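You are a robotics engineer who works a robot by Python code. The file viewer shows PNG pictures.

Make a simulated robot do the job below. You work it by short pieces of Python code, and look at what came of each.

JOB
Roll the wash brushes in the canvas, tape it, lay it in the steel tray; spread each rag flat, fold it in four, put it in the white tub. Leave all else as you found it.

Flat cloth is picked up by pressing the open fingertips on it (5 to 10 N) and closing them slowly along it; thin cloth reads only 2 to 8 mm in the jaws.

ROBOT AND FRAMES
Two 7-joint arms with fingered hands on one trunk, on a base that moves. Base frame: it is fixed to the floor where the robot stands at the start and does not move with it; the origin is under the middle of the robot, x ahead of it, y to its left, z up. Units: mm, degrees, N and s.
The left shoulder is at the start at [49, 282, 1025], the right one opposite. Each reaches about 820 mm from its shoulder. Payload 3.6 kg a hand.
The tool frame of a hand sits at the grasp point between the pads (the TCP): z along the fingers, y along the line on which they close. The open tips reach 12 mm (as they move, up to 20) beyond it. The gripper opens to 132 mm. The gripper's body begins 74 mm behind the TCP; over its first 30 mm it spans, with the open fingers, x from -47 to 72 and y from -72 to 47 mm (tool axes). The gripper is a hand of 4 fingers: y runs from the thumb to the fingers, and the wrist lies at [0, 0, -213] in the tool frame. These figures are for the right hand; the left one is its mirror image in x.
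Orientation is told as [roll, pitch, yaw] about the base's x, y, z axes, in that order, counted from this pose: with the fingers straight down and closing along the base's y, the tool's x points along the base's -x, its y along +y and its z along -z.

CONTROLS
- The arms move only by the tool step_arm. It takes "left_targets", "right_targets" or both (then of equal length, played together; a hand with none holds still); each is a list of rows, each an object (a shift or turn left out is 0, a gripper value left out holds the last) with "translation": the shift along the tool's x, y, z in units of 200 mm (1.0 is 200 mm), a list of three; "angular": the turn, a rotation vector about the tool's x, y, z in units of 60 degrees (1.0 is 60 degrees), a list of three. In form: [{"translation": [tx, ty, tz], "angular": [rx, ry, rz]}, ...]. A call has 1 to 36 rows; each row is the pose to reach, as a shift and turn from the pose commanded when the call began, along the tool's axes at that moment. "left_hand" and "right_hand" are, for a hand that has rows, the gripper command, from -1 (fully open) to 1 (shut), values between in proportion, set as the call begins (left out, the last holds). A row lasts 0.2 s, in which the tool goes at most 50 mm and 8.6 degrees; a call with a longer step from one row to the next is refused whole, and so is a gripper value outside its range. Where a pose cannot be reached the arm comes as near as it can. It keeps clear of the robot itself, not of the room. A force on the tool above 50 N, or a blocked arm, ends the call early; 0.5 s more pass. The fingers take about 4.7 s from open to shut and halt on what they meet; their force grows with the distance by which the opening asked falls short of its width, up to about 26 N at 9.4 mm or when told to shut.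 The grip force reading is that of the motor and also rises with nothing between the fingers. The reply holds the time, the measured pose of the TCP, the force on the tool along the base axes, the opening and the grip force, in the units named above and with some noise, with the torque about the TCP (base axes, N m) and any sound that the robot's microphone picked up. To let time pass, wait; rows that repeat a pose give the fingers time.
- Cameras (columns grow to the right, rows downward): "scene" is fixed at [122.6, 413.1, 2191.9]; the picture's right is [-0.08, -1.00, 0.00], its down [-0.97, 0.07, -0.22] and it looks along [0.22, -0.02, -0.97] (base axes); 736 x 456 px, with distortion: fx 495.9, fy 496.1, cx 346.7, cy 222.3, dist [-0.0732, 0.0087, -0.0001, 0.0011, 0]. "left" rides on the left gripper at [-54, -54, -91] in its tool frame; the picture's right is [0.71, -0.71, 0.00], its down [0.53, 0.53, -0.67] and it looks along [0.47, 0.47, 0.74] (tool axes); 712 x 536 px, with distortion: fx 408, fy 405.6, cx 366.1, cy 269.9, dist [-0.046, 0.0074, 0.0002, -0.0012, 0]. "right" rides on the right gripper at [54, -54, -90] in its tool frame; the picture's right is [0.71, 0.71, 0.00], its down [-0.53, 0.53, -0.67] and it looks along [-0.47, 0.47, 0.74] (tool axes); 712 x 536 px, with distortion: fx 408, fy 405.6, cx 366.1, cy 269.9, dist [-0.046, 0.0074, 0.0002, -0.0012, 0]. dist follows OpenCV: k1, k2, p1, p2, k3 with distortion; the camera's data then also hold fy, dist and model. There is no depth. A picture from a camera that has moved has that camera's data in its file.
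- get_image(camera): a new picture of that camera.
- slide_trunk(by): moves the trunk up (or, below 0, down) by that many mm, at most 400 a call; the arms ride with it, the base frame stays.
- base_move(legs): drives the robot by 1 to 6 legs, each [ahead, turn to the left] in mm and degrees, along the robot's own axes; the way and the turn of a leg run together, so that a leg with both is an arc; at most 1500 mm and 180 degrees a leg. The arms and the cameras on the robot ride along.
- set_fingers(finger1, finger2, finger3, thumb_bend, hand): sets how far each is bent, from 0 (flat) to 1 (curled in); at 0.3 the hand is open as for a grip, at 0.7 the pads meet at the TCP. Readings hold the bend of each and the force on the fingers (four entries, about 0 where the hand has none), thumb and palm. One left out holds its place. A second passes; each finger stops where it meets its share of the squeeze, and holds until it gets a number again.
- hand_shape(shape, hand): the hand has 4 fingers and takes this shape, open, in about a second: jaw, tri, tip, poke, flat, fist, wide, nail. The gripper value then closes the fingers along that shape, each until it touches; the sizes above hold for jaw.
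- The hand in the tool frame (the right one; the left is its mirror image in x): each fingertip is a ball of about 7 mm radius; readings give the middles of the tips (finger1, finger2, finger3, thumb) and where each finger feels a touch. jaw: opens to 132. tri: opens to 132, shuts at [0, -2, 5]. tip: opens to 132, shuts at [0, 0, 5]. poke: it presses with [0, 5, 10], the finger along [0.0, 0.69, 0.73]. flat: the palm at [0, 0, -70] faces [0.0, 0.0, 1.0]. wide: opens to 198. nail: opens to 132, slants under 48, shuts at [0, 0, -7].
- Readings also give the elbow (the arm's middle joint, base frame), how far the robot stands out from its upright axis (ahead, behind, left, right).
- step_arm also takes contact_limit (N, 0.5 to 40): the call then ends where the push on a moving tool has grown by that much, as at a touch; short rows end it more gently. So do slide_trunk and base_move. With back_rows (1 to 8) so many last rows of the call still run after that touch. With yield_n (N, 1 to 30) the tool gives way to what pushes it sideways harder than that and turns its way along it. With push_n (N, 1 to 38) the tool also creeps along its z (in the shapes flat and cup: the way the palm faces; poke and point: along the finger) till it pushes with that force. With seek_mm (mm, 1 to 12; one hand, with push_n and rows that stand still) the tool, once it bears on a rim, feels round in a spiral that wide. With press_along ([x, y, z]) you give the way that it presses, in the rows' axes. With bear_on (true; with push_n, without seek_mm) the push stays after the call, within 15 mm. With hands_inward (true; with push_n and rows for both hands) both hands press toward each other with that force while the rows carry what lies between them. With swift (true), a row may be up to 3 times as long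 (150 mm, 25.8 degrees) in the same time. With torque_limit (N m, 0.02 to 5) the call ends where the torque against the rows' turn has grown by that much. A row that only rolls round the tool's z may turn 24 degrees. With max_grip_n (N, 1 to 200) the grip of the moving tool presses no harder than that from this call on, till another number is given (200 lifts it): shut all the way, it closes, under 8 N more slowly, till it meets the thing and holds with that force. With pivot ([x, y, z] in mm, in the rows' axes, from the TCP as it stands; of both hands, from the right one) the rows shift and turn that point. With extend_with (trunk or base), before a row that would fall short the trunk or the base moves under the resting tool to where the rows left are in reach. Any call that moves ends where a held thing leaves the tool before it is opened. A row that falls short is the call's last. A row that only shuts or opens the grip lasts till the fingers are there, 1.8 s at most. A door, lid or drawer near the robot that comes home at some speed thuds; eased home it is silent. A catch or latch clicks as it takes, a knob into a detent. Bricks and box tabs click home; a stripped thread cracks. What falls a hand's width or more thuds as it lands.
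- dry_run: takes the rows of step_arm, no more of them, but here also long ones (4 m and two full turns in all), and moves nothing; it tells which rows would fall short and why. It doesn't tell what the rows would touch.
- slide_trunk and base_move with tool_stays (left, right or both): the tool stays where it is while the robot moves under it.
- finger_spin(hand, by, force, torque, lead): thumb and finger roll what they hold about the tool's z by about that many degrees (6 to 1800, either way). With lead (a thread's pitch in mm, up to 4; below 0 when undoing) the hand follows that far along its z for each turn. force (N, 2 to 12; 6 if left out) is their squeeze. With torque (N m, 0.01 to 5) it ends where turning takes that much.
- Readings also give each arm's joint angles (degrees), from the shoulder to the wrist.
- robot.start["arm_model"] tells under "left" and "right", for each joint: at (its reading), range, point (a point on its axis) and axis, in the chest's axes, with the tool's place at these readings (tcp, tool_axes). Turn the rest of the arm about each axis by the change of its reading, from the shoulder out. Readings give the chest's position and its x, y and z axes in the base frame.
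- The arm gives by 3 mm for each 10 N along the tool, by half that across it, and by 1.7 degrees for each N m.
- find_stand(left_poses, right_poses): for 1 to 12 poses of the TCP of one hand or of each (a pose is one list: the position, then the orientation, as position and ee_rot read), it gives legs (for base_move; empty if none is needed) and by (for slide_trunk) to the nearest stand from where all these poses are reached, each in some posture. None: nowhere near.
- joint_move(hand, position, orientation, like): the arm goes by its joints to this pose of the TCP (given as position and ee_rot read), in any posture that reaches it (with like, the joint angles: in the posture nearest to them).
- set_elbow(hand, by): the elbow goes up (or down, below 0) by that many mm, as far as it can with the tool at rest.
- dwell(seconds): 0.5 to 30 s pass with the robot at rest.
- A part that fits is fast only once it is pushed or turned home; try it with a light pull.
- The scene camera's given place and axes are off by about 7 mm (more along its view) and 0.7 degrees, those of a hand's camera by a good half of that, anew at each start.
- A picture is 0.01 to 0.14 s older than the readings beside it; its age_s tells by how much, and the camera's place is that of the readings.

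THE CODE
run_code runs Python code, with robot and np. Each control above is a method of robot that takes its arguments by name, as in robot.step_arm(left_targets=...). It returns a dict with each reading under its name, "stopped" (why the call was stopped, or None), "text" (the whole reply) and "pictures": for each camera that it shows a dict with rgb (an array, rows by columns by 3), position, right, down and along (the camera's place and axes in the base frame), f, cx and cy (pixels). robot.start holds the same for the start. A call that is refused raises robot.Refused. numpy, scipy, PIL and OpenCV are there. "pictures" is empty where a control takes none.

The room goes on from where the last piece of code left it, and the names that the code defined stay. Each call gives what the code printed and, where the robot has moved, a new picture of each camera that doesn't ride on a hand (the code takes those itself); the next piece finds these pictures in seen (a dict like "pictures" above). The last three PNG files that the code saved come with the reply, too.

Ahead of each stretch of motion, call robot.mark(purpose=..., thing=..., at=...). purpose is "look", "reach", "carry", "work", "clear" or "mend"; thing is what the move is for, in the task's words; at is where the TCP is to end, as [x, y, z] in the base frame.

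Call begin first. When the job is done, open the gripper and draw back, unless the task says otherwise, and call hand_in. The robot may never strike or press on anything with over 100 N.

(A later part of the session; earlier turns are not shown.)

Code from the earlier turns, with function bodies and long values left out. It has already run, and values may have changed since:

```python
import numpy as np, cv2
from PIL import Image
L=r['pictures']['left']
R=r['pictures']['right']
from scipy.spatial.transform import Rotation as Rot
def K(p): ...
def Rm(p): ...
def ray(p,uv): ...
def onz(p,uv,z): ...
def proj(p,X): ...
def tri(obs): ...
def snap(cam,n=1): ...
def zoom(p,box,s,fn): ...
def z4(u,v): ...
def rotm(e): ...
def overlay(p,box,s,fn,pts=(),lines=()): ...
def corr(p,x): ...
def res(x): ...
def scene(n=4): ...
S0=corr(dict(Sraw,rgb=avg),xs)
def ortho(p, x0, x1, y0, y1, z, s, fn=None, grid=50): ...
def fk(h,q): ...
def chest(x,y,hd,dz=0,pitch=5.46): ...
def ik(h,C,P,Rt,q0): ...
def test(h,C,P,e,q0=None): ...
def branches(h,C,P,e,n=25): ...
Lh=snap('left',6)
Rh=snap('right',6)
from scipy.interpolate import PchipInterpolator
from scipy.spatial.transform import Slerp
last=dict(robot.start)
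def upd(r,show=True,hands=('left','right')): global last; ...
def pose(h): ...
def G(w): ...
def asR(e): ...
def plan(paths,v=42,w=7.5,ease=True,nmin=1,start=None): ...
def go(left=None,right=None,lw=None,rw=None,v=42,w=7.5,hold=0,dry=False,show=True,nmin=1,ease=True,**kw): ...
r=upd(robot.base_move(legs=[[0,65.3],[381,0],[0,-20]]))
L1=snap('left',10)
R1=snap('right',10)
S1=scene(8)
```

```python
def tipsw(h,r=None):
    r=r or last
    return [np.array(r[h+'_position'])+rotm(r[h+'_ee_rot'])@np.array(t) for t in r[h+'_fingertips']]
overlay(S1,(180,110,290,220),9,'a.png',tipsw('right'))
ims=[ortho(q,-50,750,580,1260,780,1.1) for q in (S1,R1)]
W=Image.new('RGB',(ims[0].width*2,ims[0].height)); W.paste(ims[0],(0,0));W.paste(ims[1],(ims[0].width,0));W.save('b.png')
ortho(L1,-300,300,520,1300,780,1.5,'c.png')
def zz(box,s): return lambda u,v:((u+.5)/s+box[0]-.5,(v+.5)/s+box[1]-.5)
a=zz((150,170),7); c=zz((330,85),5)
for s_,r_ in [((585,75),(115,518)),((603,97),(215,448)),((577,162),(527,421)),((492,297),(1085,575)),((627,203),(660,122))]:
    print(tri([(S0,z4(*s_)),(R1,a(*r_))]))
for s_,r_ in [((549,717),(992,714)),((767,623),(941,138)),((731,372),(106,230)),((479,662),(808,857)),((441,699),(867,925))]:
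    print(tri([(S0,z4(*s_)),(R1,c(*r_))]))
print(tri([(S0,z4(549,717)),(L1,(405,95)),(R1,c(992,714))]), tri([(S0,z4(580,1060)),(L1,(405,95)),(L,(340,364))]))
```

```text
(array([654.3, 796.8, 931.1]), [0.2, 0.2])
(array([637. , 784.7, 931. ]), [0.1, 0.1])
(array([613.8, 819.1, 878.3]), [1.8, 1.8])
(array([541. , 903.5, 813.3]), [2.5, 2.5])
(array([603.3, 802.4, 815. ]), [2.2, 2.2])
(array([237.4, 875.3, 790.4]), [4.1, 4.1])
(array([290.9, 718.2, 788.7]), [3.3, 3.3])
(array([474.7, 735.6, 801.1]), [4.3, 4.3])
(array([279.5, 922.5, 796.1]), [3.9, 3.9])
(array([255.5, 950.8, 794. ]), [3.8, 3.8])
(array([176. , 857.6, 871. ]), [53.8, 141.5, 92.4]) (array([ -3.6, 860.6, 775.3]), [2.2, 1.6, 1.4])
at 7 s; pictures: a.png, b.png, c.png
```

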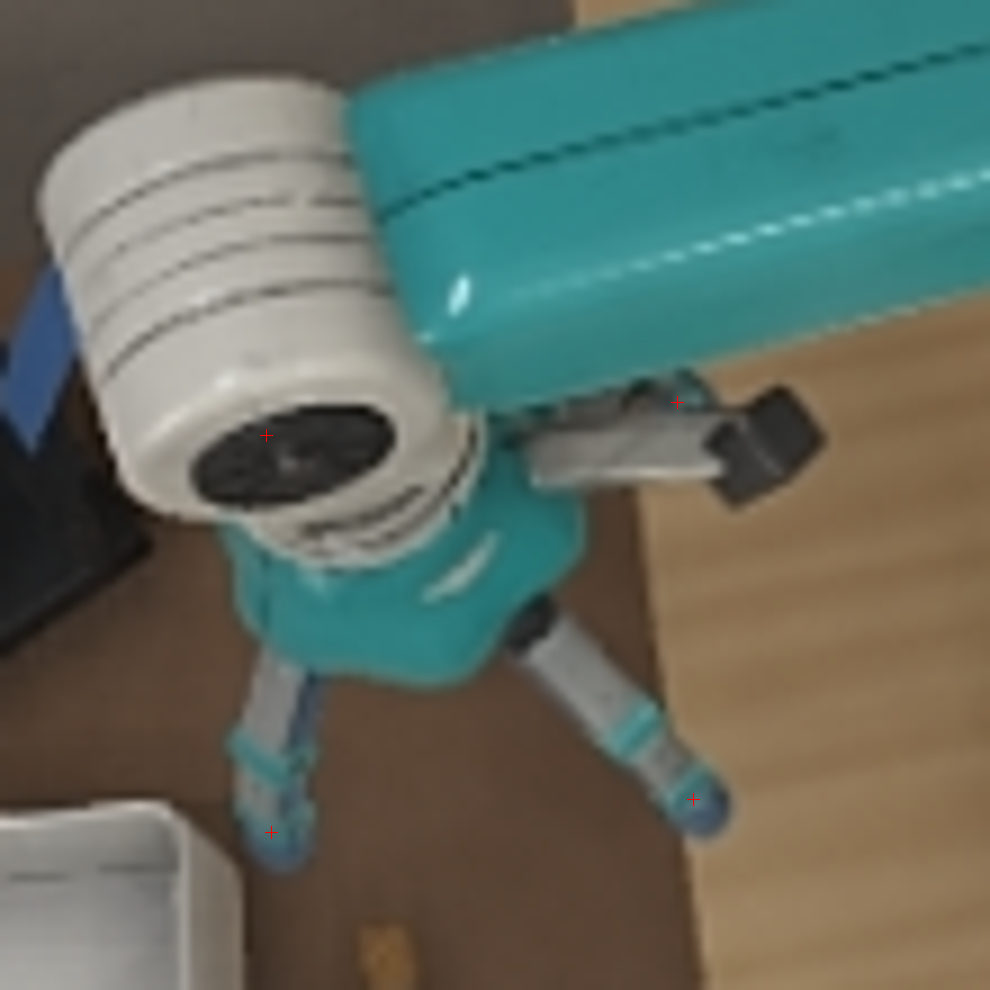

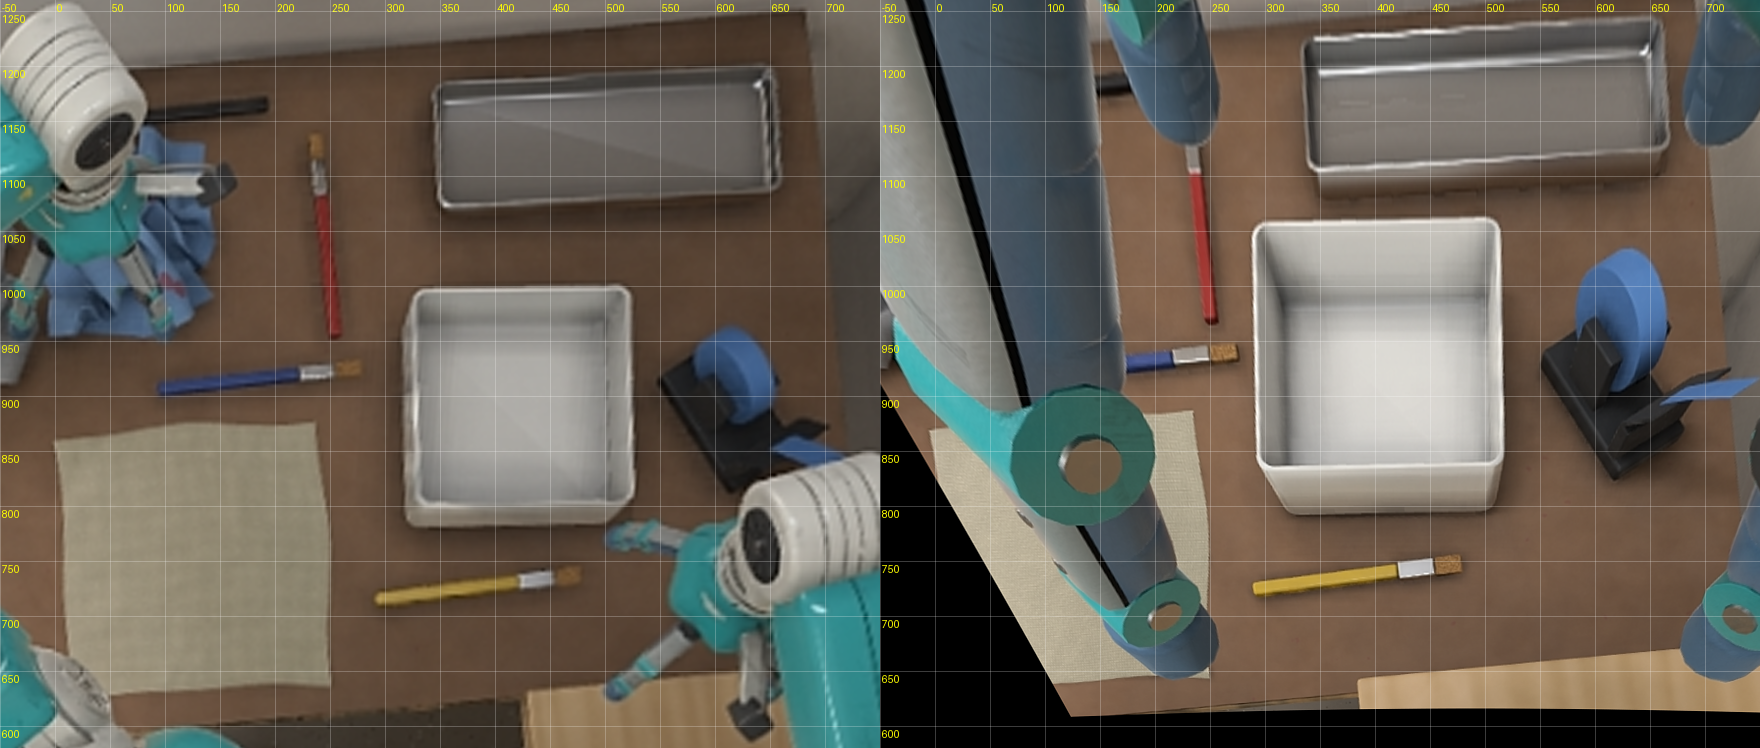

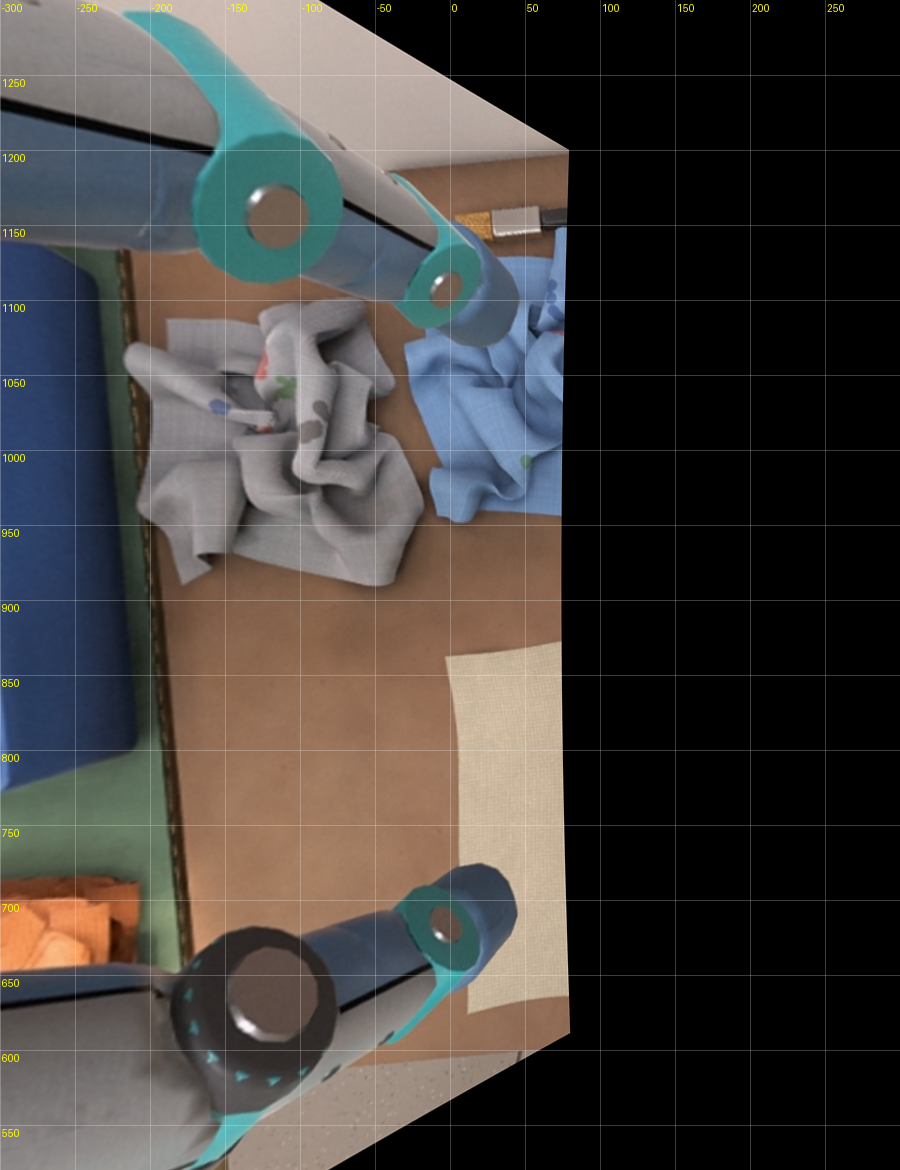

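```python
print('corner floor',onz(R1,a(360,745),0))
# corner line azimuths
def az(p,uv): o,d=ray(p,uv); return o[:2],d[:2]/np.linalg.norm(d[:2])
def inter(A,B):
    t=np.linalg.solve(np.array([A[1],-B[1]]).T,B[0]-A[0]); return A[0]+A[1]*t[0]
for su in[(0,55),(60,105),(113,147)]: print(az(S0,su)[1]*100, inter(az(S0,su),az(R1,a(215,1030))))
print(onz(S0,z4(65,167),780),onz(S0,z4(133,1340),780))
zoom(S1,(0,0,260,200),5,'a.png')
C=(np.array(last['chest position']),np.array(last['chest axes']).T)
for P in([110,1100,900],[118,1156,783]):
    test('left',C,P,[0,0,5],[66,65,-51,42,-98,89,-135])
go(left=[([110,1120,900],[0,0,5]),([118,1156,783],)],dry=True)
```

```text
corner floor [1148.7 1711.7    0. ]
[66.9 74.3] [ 896.4 1274.4]
[66.7 74.5] [ 904.9 1288.5]
[66.8 74.4] [ 900.6 1281.4]
[ 679.9 1248.9  780. ] [-168.5 1175.8  780. ]
left [110, 1100, 900] [0, 0, 5] err 0.0 [  67.   81.  -47.   63.  -92.  101. -131.] elb [ -64.  875. 1059.]
left [118, 1156, 783] [0, 0, 5] err 0.0 [  68.   63.  -52.   32.  -98.   89. -149.] elb [  16.  885. 1007.]
rows 11 left hand would fall short: row 8, 9, 10, 11 (row 8: joint 1, 2 at its end (1 is at the shoulder); short by 36.0 mm and 3.0 degrees; another posture of the arm reaches the last pose; with extend_with the robot looks for a place from which the rows are in reach)
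left fingertips at the last pose, as now bent (base frame): [[191.0, 1162.0, 779.0], [111.0, 1228.0, 779.0], [45.0, 1149.0, 779.0], [124.0, 1083.0, 779.0]]
at 7 s; pictures: scene, a.png
```

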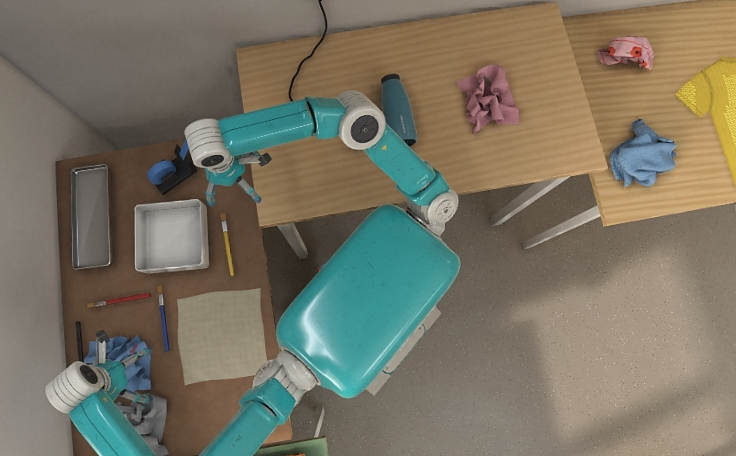

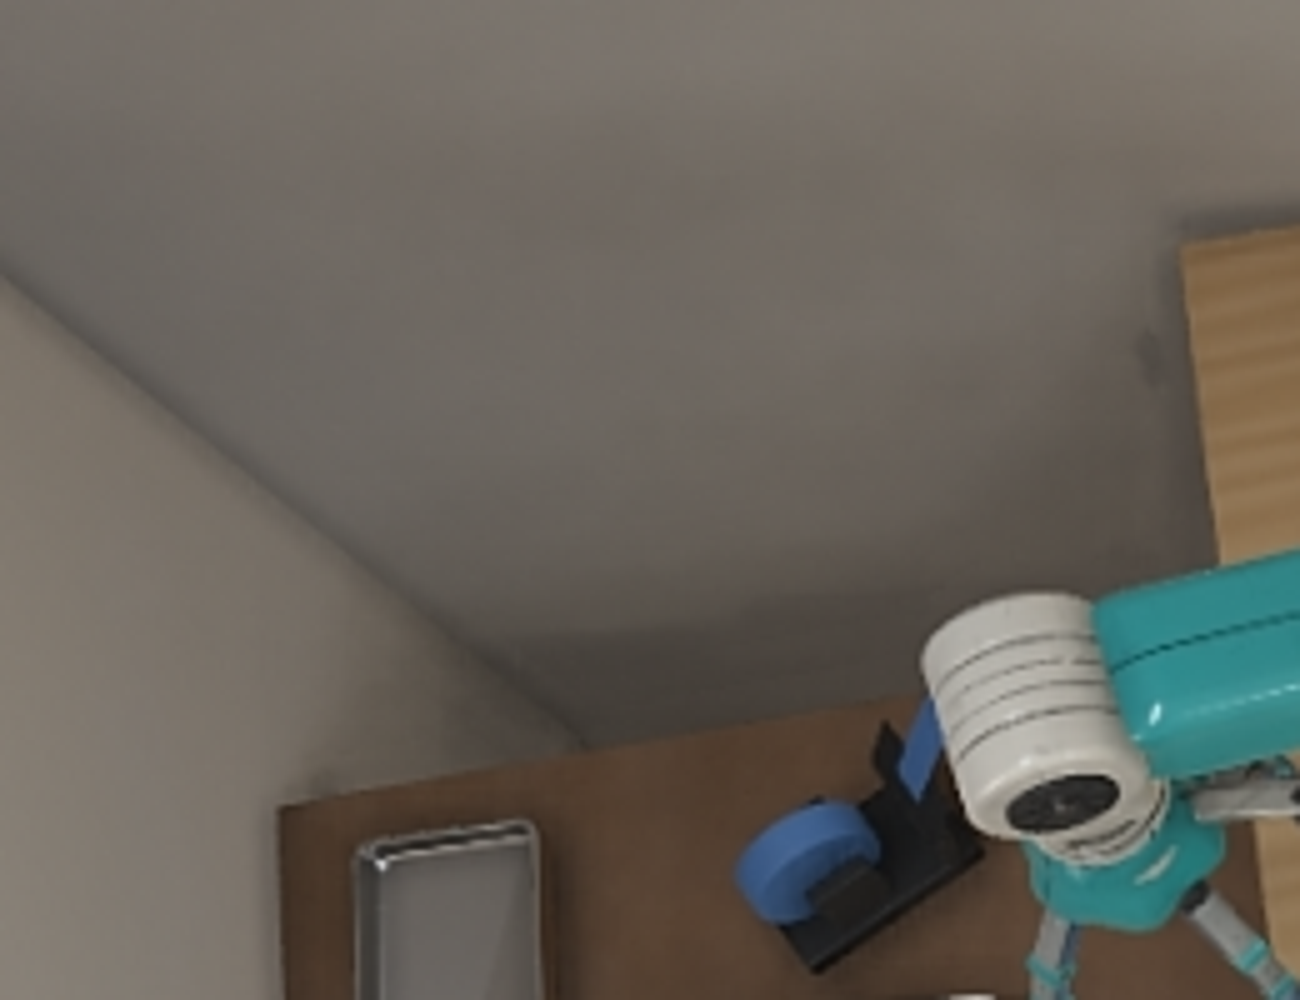

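```python
branches('left',C,[97,1080,920],[0,0,5],8)
q,err,el=ik('left',C,np.array([97,1080,920.]),rotm([0,0,5]),[90,60,-80,70,-85,90,-130]); print(q,err,el)
robot.mark(purpose='reach',thing='black wash brush',at=[97,1156,790])
upd(robot.joint_move(hand='left',position=[97,1080,920],orientation=[0,0,5],like=q.tolist()))
r=upd(robot.hand_shape(shape='tip',hand='left')); print(r['left_fingertips'],r['left_bend'],r['chest position'])
L2=snap('left',4);Image.fromarray(L2['rgb']).save('l.png')
ortho(L2,-100,300,950,1250,780,3,'c.png')
```

```text
left [  97. 1080.  920.] [0, 0, 5]
    1.61 [ 88.  90. -80.  71. 104. -92.  50.] [ -88.  858. 1116.]
    2.14 [  93.   91.  -88.   71.  -73.   90. -130.] [ -87.  857. 1124.]
    2.26 [ 107.   24.  109.   71. -103.  -92.  -23.] [ 206.  813. 1117.]
    4.64 [108.  24. 109.  71.  76.  92. 157.] [ 206.  812. 1118.]
[  86.9   90.3  -78.7   71.4  -76.2   92.5 -129.4] 0.0002187684660272846 [ -88.6  858.8 1113.6]
t 10.2 stopped: None
  left [96.8, 1079.8, 920.0] [-0.1, -0.1, 5.2] F [-0.1, 0.0, -0.4] op 131.9 gf 0.0 q [84.0, 90.0, -74.0, 72.0, -77.0, 94.0, -129.0]
  right [461.4, 628.8, 1149.2] [0.2, -0.2, 45.1] F [0.2, 0.0, -0.2] op 131.9 gf 0.1 q [144.0, 29.0, -97.0, 61.0, 142.0, -100.0, -30.0]
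t 11.2 stopped: None
  left [96.7, 1079.9, 920.0] [-0.1, -0.1, 5.3] F [-0.2, -0.1, -0.3] op 131.9 gf 0.0 q [84.0, 90.0, -74.0, 72.0, -77.0, 94.0, -129.0]
  right [461.2, 628.9, 1149.2] [0.2, -0.2, 45.1] F [0.1, -0.1, 0.0] op 131.9 gf 0.0 q [144.0, 29.0, -97.0, 61.0, 142.0, -100.0, -30.0]
[[-92.8, 0.2, -6.9], [0.0, 72.8, 5.4], [94.0, 0.0, -7.2], [0.1, -72.8, 5.3]] [0.09, 0.3, 0.09, 0.22] [183.5, 347.9, 1023.6]
at 11 s; pictures: scene, l.png, c.png
```

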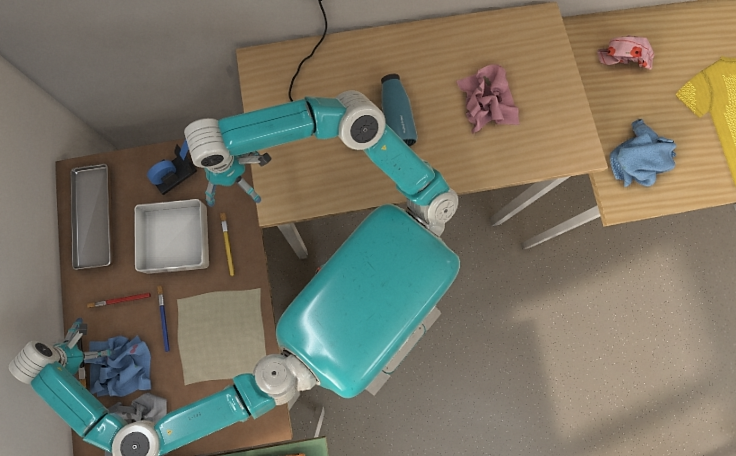

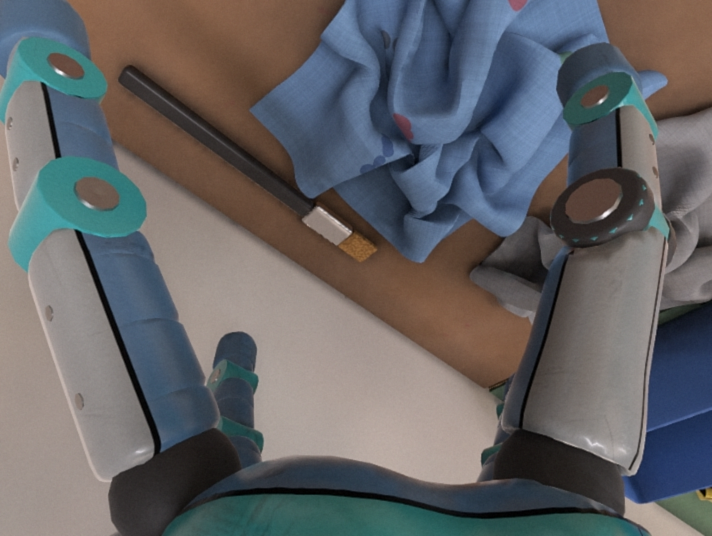

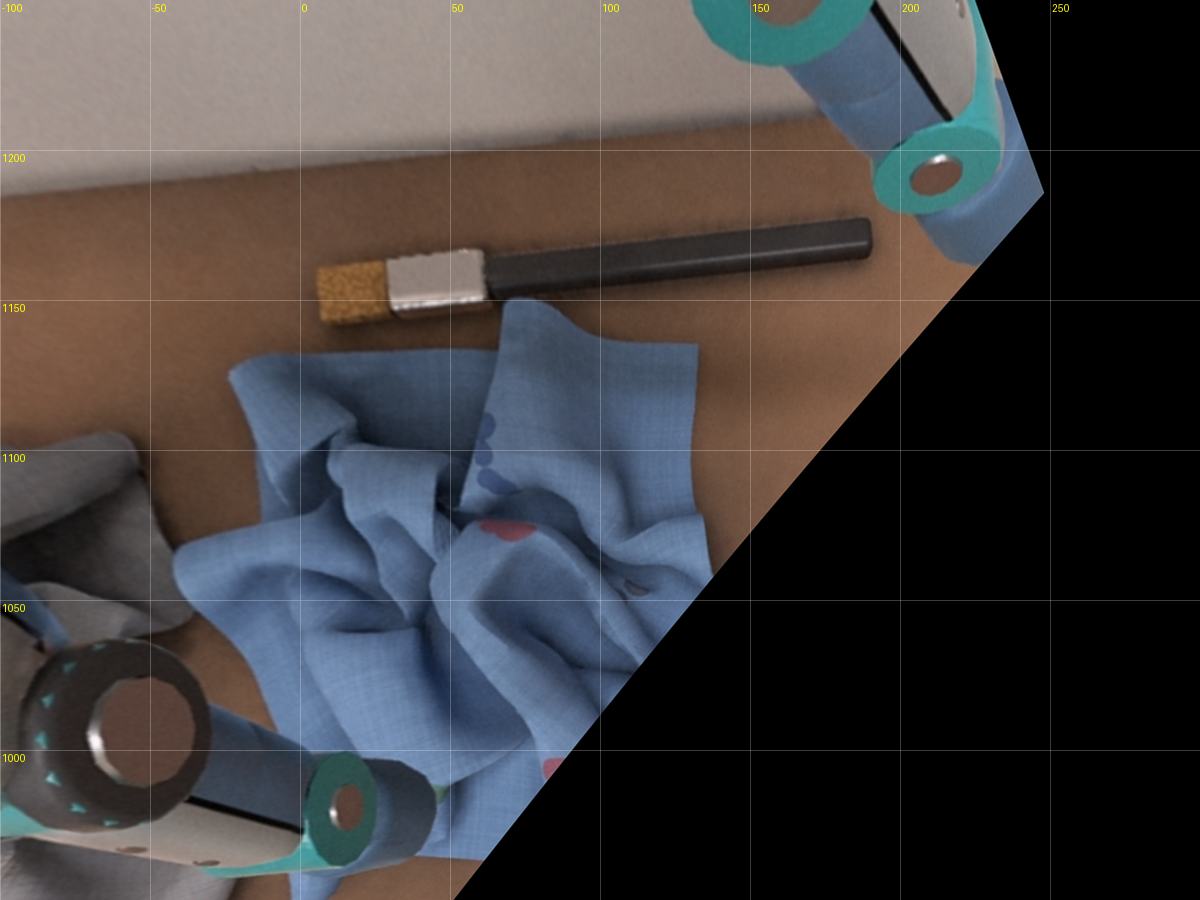

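```python
r=go(left=[([100,1130,880],[1,0,5]),([101,1153,825],[2,0,5])],lw=26,nmin=19)
print(r['left_fingertips'])
L3=snap('left',4);overlay(L3,(0,0,712,536),1.6,'l.png',tipsw('left'))
ortho(L3,-20,220,1080,1230,786,5,'c.png',10)
```

```text
t 15.4 stopped: None
  left [101.3, 1153.2, 824.7] [2.0, 0.2, 4.8] F [-0.5, -0.1, -0.2] op 24.8 gf 0.0 q [77.0, 74.0, -76.0, 44.0, -80.0, 84.0, -144.0]
  > left joints allow a turn about the tool's z of: [20.0, -320.0]
[[-93.4, -0.1, -7.3], [-0.2, 19.8, 4.7], [90.3, 0.6, -3.8], [-0.6, -20.1, 4.6]]
at 15 s; pictures: scene, l.png, c.png
```

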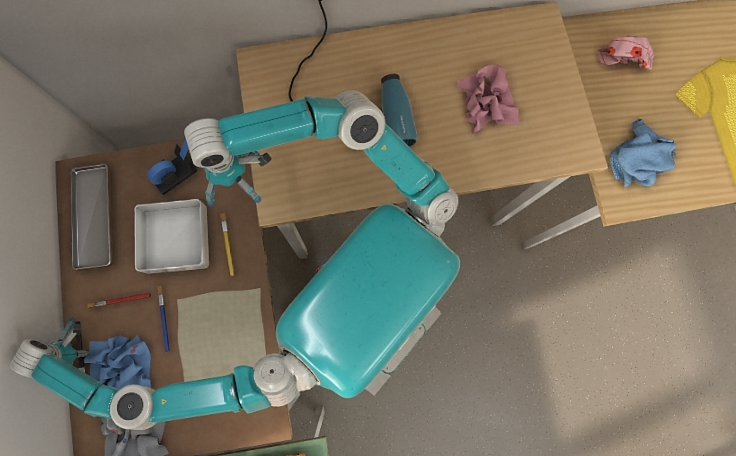

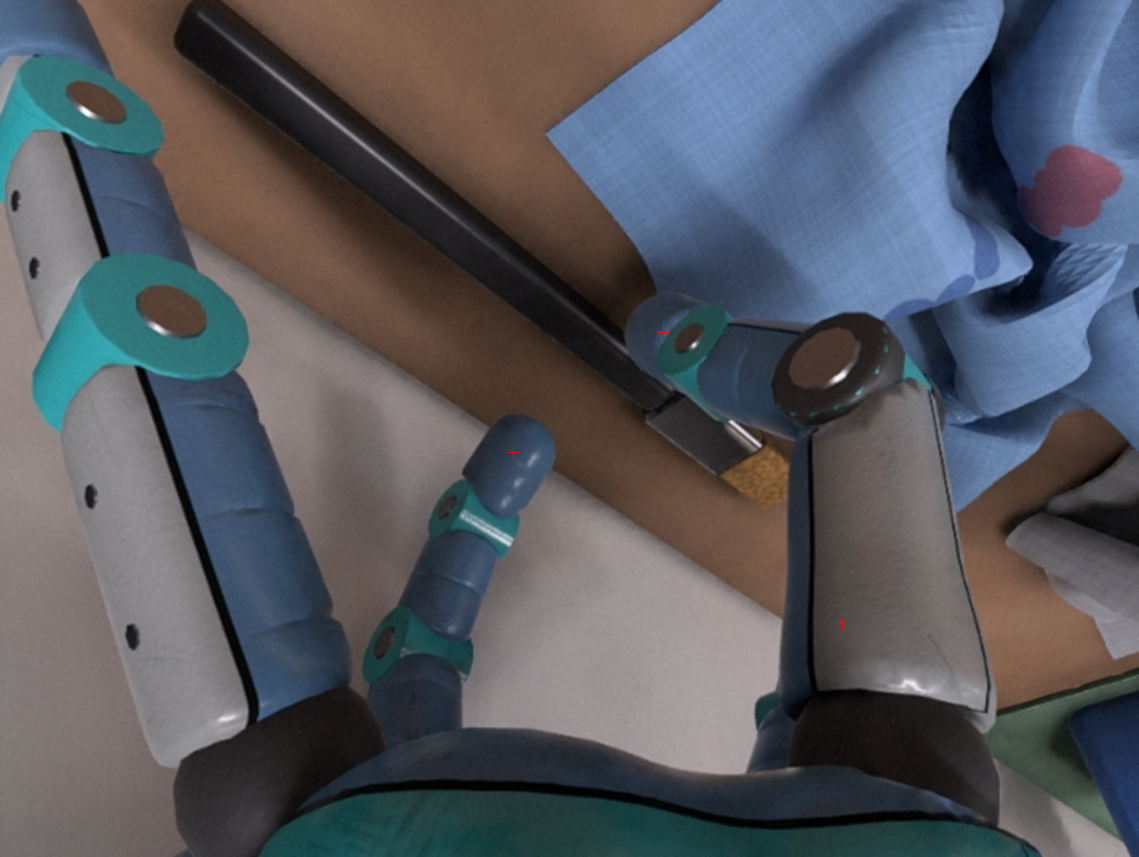

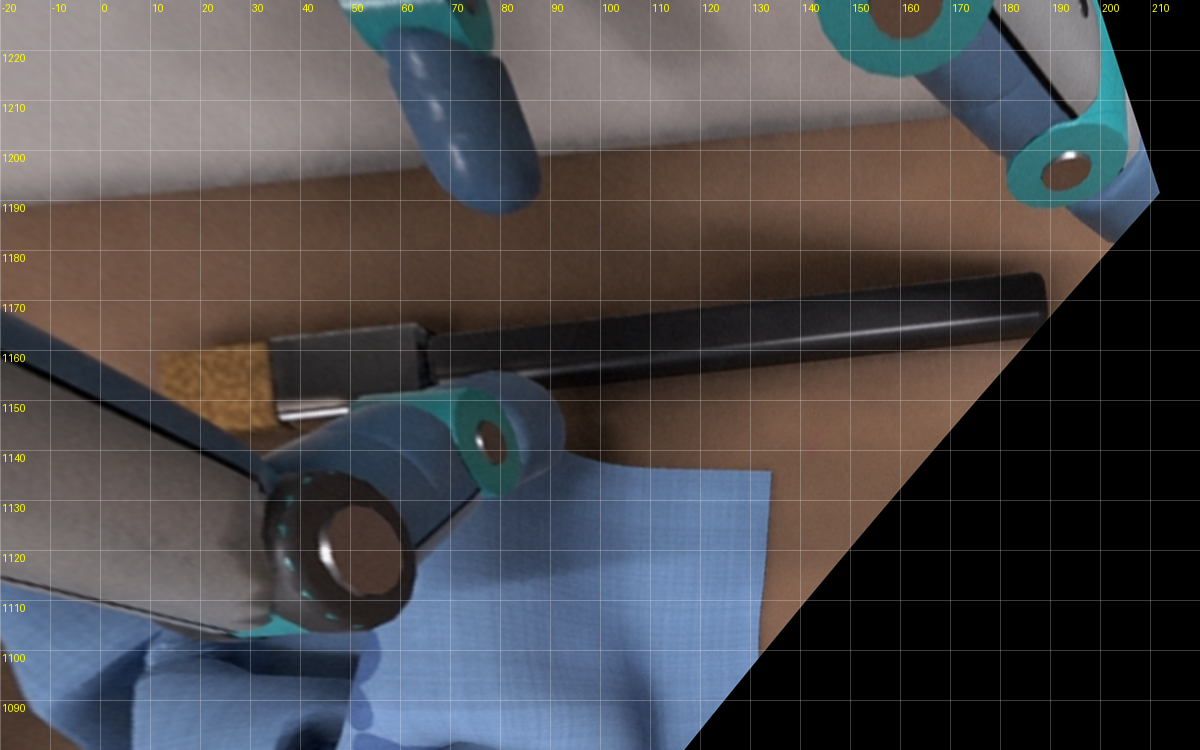

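```python
print(tri([(L2,(250,109)),(L3,(547/1.6,132/1.6))]))
r=go(left=[([103,1160,806],[1,0,5.5]),([103,1160,784],)],lw=21,v=10,contact_limit=3)
print(r['left_fingertips'],r['left_finger forces'],r['left_wrist_torque'])
L4=snap('left',2);overlay(L4,(0,0,712,536),1.6,'l.png',tipsw('left'))
```

```text
(array([ 130.8, 1139.9,  768.3]), [0.4, 0.4])
t 17.7 stopped: stopped in row 6 (left hand): the force on the tool changed by as much as was asked; the commanded pose now lies on the row's line, as far along as the tool got
  left [102.9, 1160.0, 791.4] [1.3, -0.2, 5.3] F [0.0, -0.3, 0.5] op 20.6 gf 0.1 q [74.0, 70.0, -75.0, 37.0, -80.0, 82.0, -148.0]
  > left joints allow a turn about the tool's z of: [20.0, -320.0]
  > stopped in row 6 (left hand): the force on the tool changed by as much as was asked; the commanded pose now lies on the row's line, as far along as the tool got
[[-89.5, 0.2, -3.5], [-0.7, 17.3, 4.8], [95.1, -0.1, -7.4], [0.6, -16.8, 4.7]] [0.0, 0.1, 0.0, 0.0, 1.0, 0.0] [0.03, -0.06, 0.0]
at 18 s; pictures: scene, l.png
```

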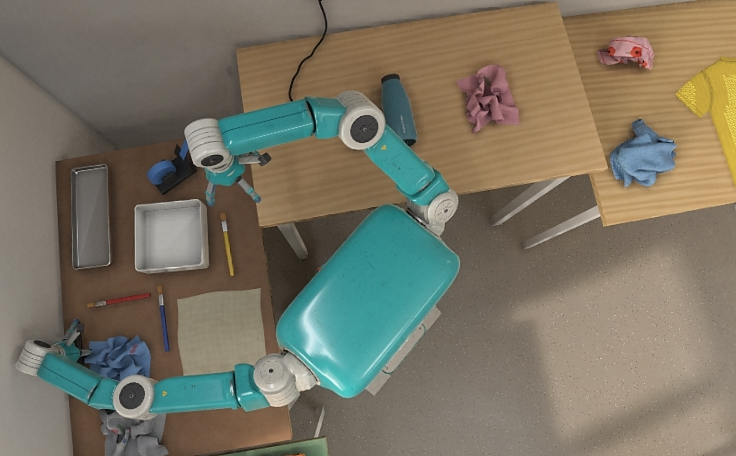

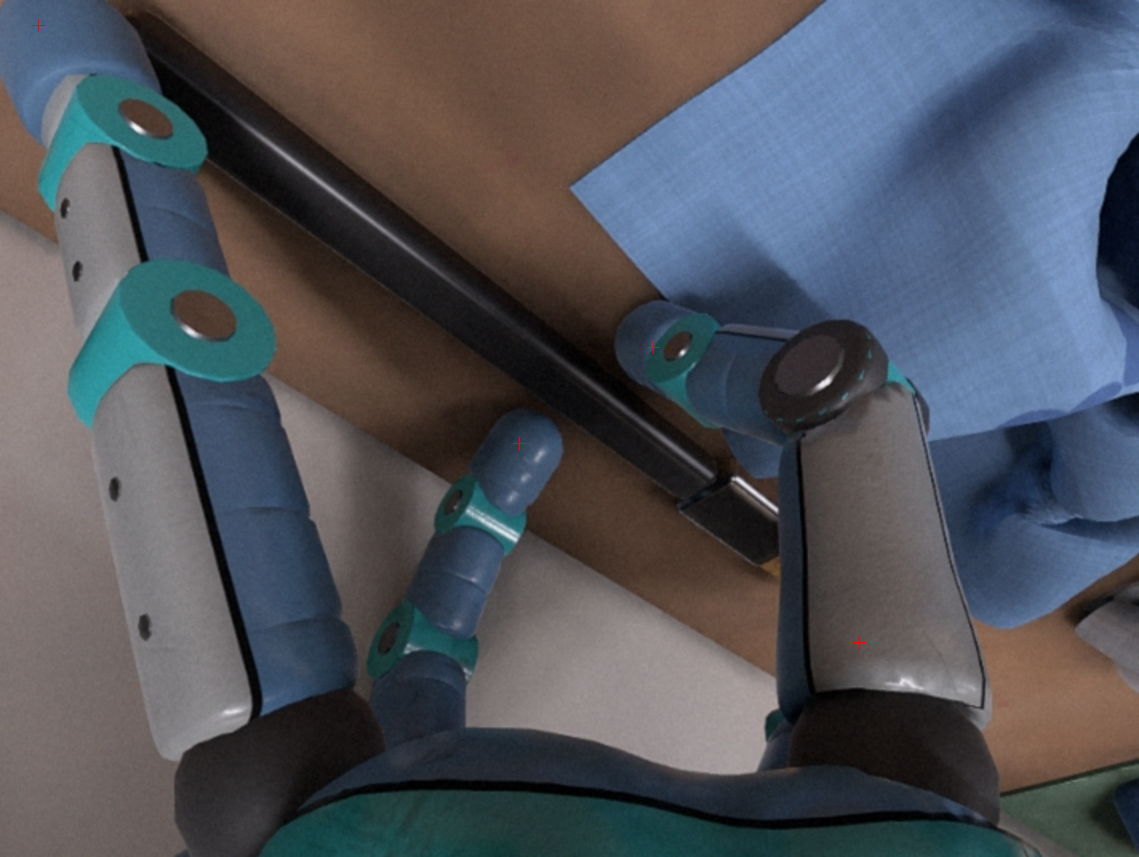

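```python
def still(h,n=1): return {h+'_targets':[{'translation':[0,0,0],'angular':[0,0,0]}]*n}
r=upd(robot.step_arm(**still('left',1),left_hand=1,max_grip_n=12),hands=('left',)); print(r['left_fingertips'],r['left_finger forces'])
L4=snap('left',2);overlay(L4,(0,0,712,536),1.2,'l.png',tipsw('left'))
```

```text
t 19.0 stopped: None
  left [103.0, 1159.7, 790.7] [1.4, -0.2, 5.3] F [-0.5, 0.3, 0.0] op 8.8 gf 12.1 q [74.0, 70.0, -75.0, 37.0, -80.0, 82.0, -147.0]
  > left joints allow a turn about the tool's z of: [20.0, -320.0]
[[-88.8, -0.3, -4.3], [0.5, 10.5, 5.0], [88.2, -0.3, -3.6], [0.7, -8.9, 5.1]] [0.0, 11.2, 0.0, 0.0, 11.4, 0.0]
at 19 s; pictures: scene, l.png
```

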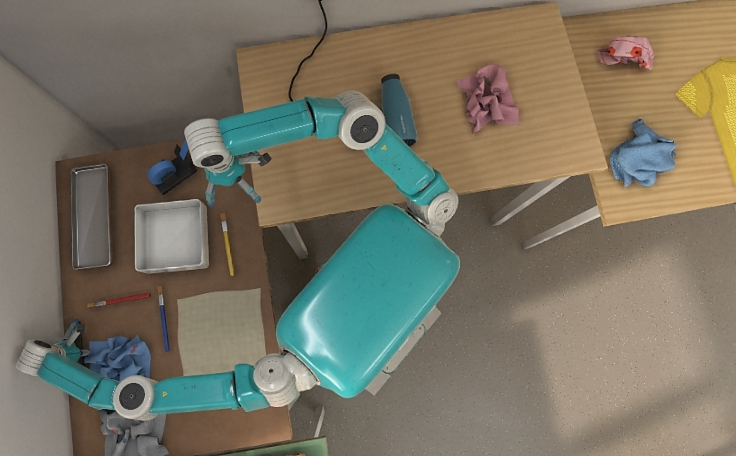

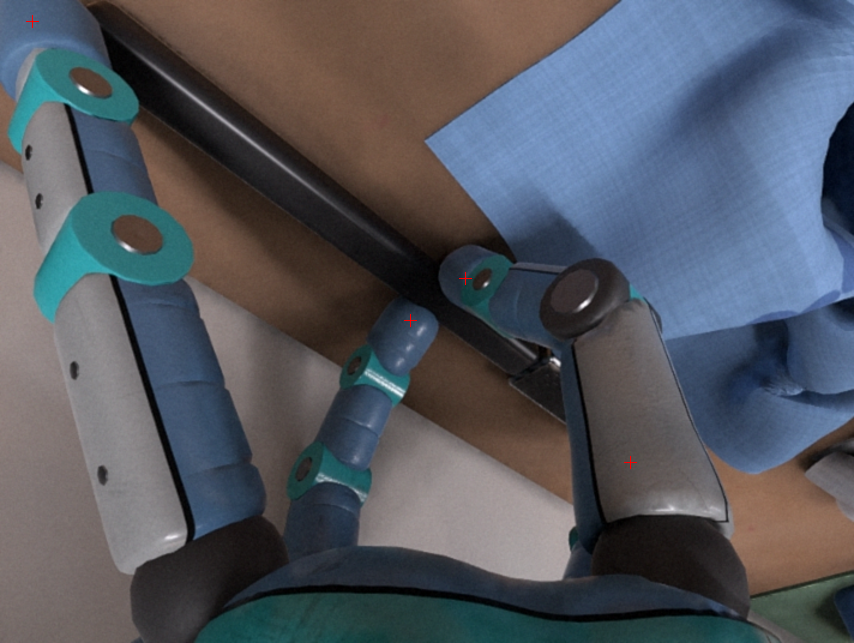

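```python
robot.mark(purpose='carry',thing='black wash brush',at=[130,686,793])
r=go(left=[([103,1158,815],),([110,1120,860],[0,0,4]),([120,950,860],[0,0,3.3])],v=35)
L5=snap('left',2);overlay(L5,(0,0,712,536),1.2,'l.png',tipsw('left'))
go(left=[([130,720,840],),([133,686,793],)],dry=True)
for dz in(0,100,150,200):
    C=chest(168.3,334.8,44.7,dz); test('left',C,[133,686,793],[0,0,3.3],last['left_joint angles']);test('left',C,[243,1035,790],[0,0,95],last['left_joint angles'])
```

```text
t 21.5 stopped: None
  left [120.5, 950.5, 861.5] [-0.3, 0.4, 3.3] F [-0.5, 0.3, -0.4] op 8.4 gf 12.1 q [74.0, 100.0, -71.0, 110.0, -77.0, 82.0, -105.0]
  > left joints allow a turn about the tool's z of: [60.0, -270.0]
rows 9 left hand would fall short: row 5, 6, 7, 8, 9 (row 5: joint 4 at its end (1 is at the shoulder); short by 8.0 mm and 0.0 degrees; the last pose is in reach with the trunk moved by 150.0 mm; with extend_with the robot looks for a place from which the rows are in reach)
left fingertips at the last pose, as now bent (base frame): [[221.0, 692.0, 794.0], [133.0, 697.0, 788.0], [52.0, 682.0, 792.0], [135.0, 677.0, 788.0]]
left [133, 686, 793] [0, 0, 3.3] err 64.6 [ 33.  60. -26. 142. -96. 113. -56.] elb [-68. 845. 895.]
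left [243, 1035, 790] [0, 0, 95] err 0.0 [ 78.  71. -78.  74. -83.  80. -20.] elb [  -1.  887. 1051.]
left [133, 686, 793] [0, 0, 3.3] err 31.5 [   9.   47.  -27.  142. -131.  113.  -72.] elb [-117.  753.  902.]
left [243, 1035, 790] [0, 0, 95] err 0.0 [ 69.  64. -79.  68. -86.  70. -22.] elb [  15.  886. 1100.]
left [133, 686, 793] [0, 0, 3.3] err 4.1 [  98.   51. -145.  142. -149.   45.   -1.] elb [ 109.  872. 1225.]
left [243, 1035, 790] [0, 0, 95] err 0.0 [ 65.  59. -80.  62. -87.  65. -24.] elb [  28.  881. 1121.]
left [133, 686, 793] [0, 0, 3.3] err 0.0 [  34.   66.  -78.  136. -141.   75.  -48.] elb [ -93.  840. 1101.]
left [243, 1035, 790] [0, 0, 95] err 0.0 [ 62.  53. -80.  53. -87.  61. -28.] elb [  47.  872. 1140.]
at 21 s; pictures: scene, l.png
```

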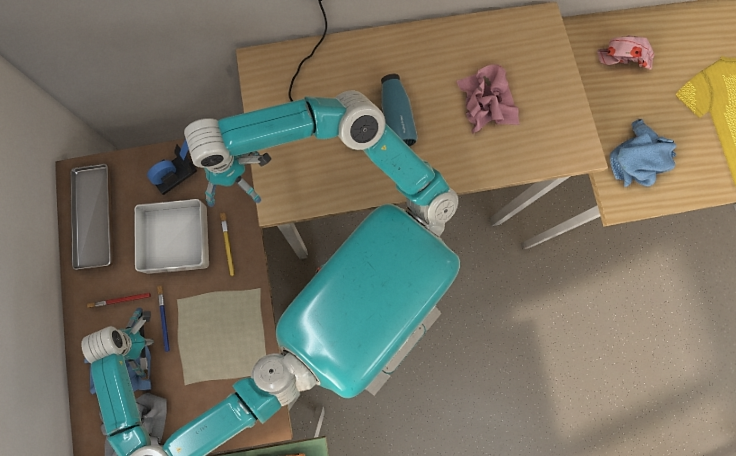

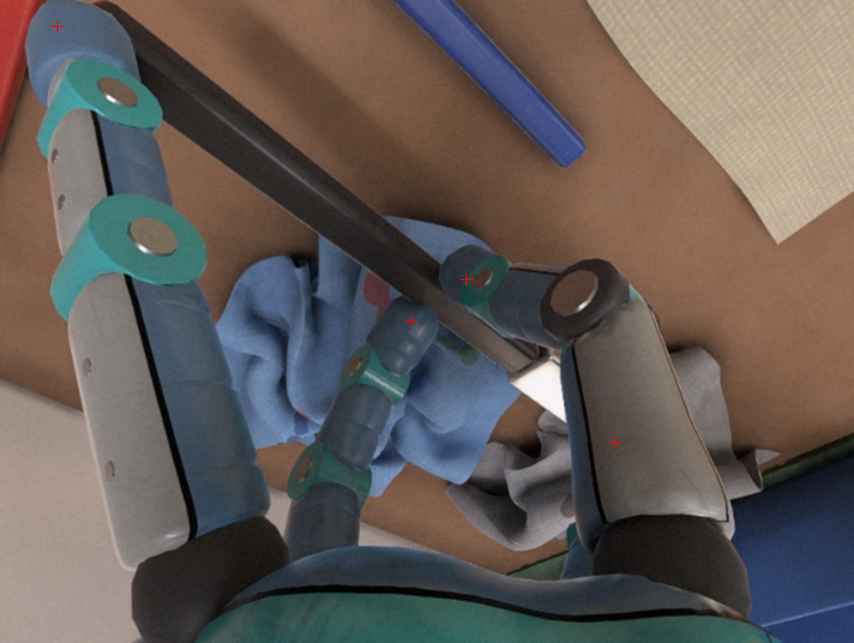

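```python
r=upd(robot.slide_trunk(by=180,tool_stays='left')); print(r['chest position'],r['chest axes'],r['stands out'])
go(left=[([128,760,845],[0,0,3.3]),([134,686,812],)],dry=True)
C=(np.array(last['chest position']),np.array(last['chest axes']).T)
test('left',C,[133,686,793],[0,0,3.3],last['left_joint angles']);test('left',C,[243,1035,790],[0,0,95],last['left_joint angles'])
```

```text
t 24.6 stopped: None
  left [120.7, 950.5, 860.4] [-0.6, 0.2, 3.3] F [-0.3, -0.2, -0.3] op 8.4 gf 11.7 q [59.0, 84.0, -85.0, 100.0, -90.0, 60.0, -103.0]
  right [462.1, 629.0, 1328.0] [0.3, -0.3, 45.0] F [-0.1, 0.3, -0.2] op 131.9 gf 0.0 q [124.0, 23.0, -63.0, 55.0, 114.0, -115.0, -22.0]
[171.7, 335.9, 1202.5] [[0.7107, 0.7034, -0.0147], [-0.7035, 0.7107, 0.0], [0.0104, 0.0103, 0.9999]] [500.0, 250.0, 640.0, 340.0]
rows 8 every row is in reach
left fingertips at the last pose, as now bent (base frame): [[221.0, 692.0, 813.0], [134.0, 698.0, 807.0], [53.0, 682.0, 811.0], [135.0, 678.0, 807.0]]
left [133, 686, 793] [0, 0, 3.3] err 0.0 [  38.   67.  -83.  137. -135.   74.  -47.] elb [ -89.  842. 1107.]
left [243, 1035, 790] [0, 0, 95] err 0.0 [ 62.  50. -84.  48. -83.  63. -31.] elb [  52.  859. 1131.]
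at 25 s; pictures: scene
```

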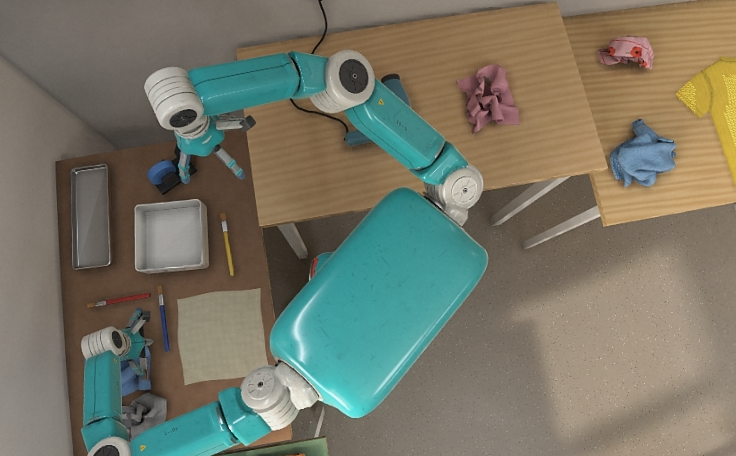

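```python
robot.mark(purpose='carry',thing='black wash brush',at=[134,709,793])
r=go(left=[([129,770,845],[0,0,3.3]),([134,709,808],)])
L6=snap('left',2)
r=go(left=[([134,709,789],)],v=5,contact_limit=2)
print(r['left_fingertips'],r['left_finger forces'])
L7=snap('left',2);overlay(L7,(0,0,712,536),1.4,'l.png',tipsw('left'))
ortho(L6,-50,300,580,900,781,3,'c.png')
```

```text
t 27.3 stopped: None
  left [134.9, 710.3, 807.7] [0.1, 0.2, 3.5] F [-0.2, 0.1, -0.4] op 8.4 gf 11.8 q [49.0, 72.0, -90.0, 136.0, -130.0, 68.0, -47.0]
  > left joints allow a turn about the tool's z of: [160.0, -270.0]
t 28.9 stopped: stopped in row 5 (left hand): the force on the tool changed by as much as was asked; the commanded pose now lies on the row's line, as far along as the tool got
  left [134.1, 709.0, 794.5] [0.1, 0.1, 3.5] F [-0.4, 0.5, 1.2] op 8.4 gf 11.7 q [47.0, 70.0, -90.0, 135.0, -132.0, 67.0, -47.0]
  > left joints allow a turn about the tool's z of: [160.0, -280.0]
  > stopped in row 5 (left hand): the force on the tool changed by as much as was asked; the commanded pose now lies on the row's line, as far along as the tool got
[[-86.7, -0.5, -1.9], [0.5, 10.5, 5.0], [81.9, 0.3, 2.0], [0.7, -8.9, 5.1]] [2.1, 10.9, 1.8, 0.0, 10.7, 0.1]
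at 29 s; pictures: scene, l.png, c.png
```

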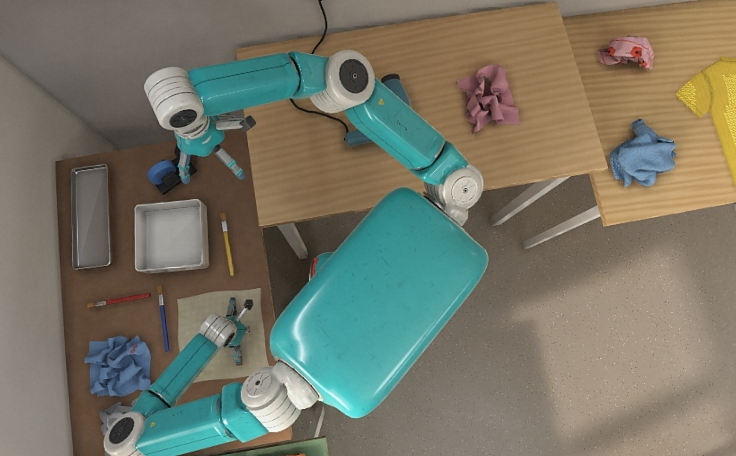

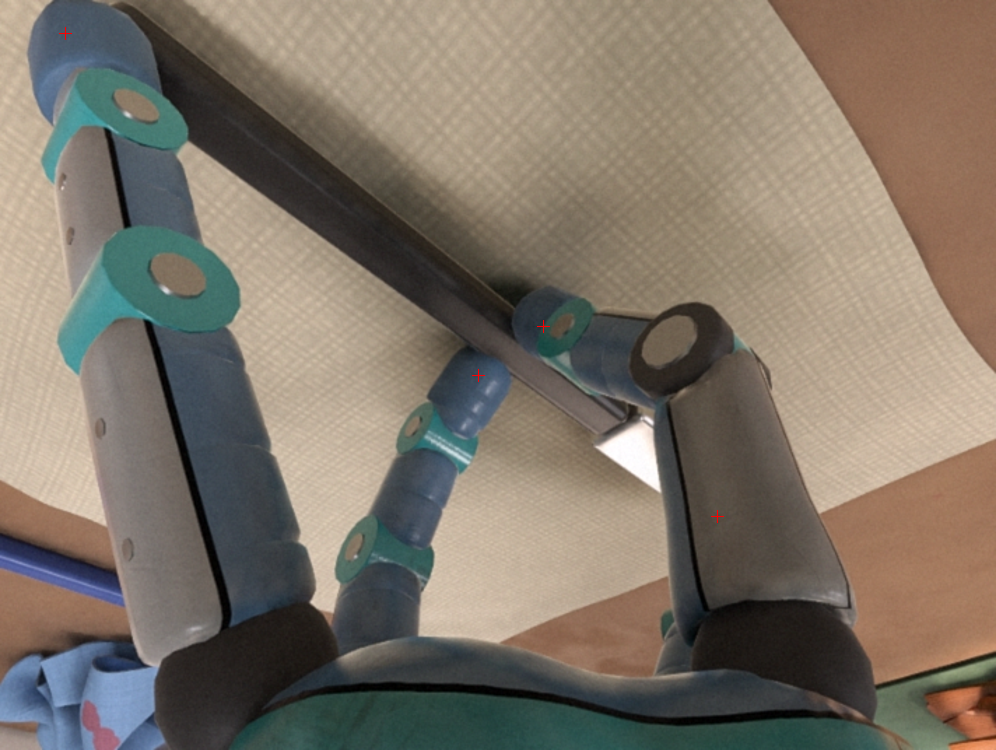

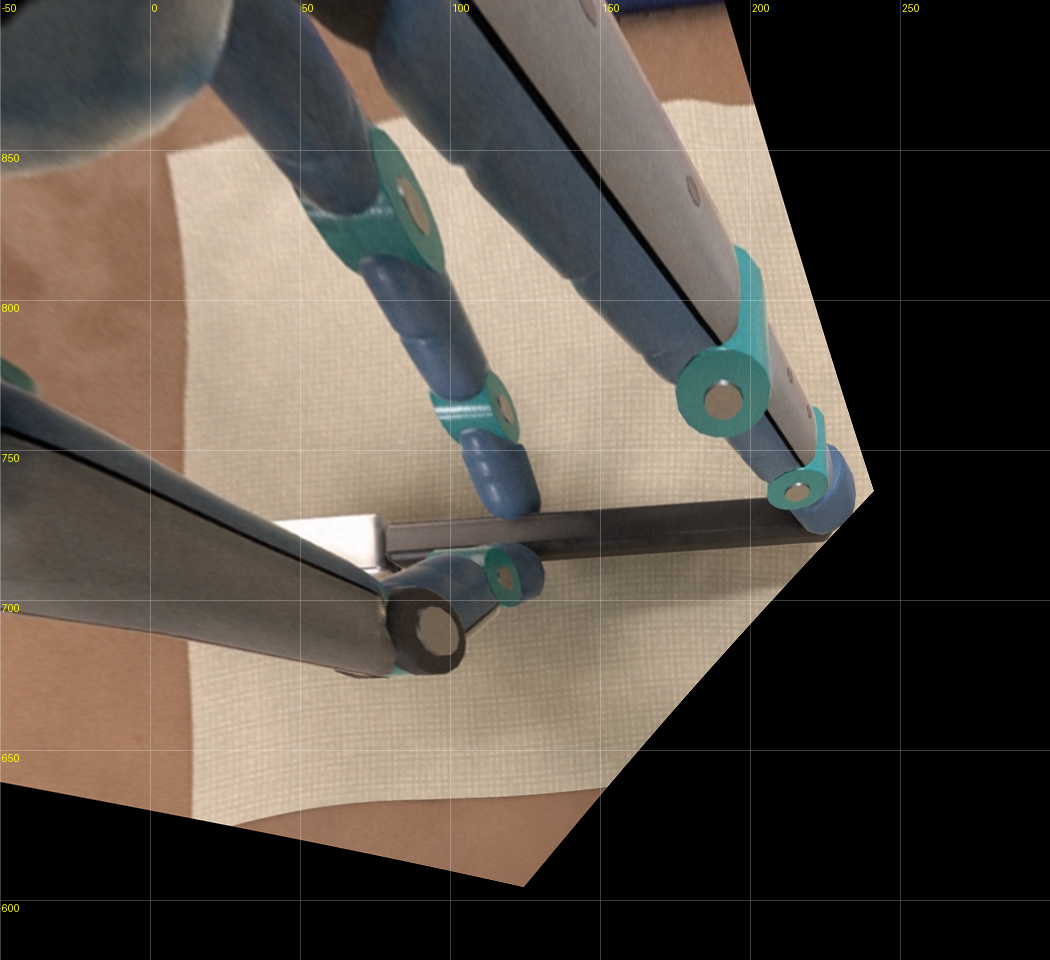

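```python
robot.mark(purpose='clear',thing='black wash brush',at=[134,709,815])
r=go(left=[([134.1,709,795.5],)],lw=21,nmin=3)
robot.mark(purpose='reach',thing='red wash brush',at=[245,1043,791])
r=go(left=[([134,709,820],),([170,850,858],[0,0,40]),([235,1010,850],[0,0,90]),([245,1043,822],[0,0,95])])
print(r['left_fingertips'])
L8=snap('left',3);overlay(L8,(0,0,712,536),1.2,'l.png',tipsw('left'))
ortho(L8,170,330,930,1160,787,4,'c.png',10)
```

```text
t 30.7 stopped: None
  left [133.9, 709.9, 795.0] [0.1, 0.1, 3.5] F [-0.1, 0.1, -0.6] op 21.3 gf 0.0 q [47.0, 70.0, -90.0, 135.0, -132.0, 67.0, -47.0]
  > left joints allow a turn about the tool's z of: [160.0, -280.0]
t 34.3 stopped: None
  left [245.2, 1042.4, 823.7] [-0.3, -0.2, 94.9] F [-0.4, -0.1, -0.1] op 21.3 gf 0.1 q [61.0, 53.0, -75.0, 52.0, -90.0, 69.0, -30.0]
  > left joints allow a turn about the tool's z of: [140.0, -200.0]
[[-96.1, 0.3, -8.9], [0.3, 17.3, 4.9], [93.6, 0.0, -6.5], [0.4, -17.9, 4.7]]
at 34 s; pictures: scene, l.png, c.png
```

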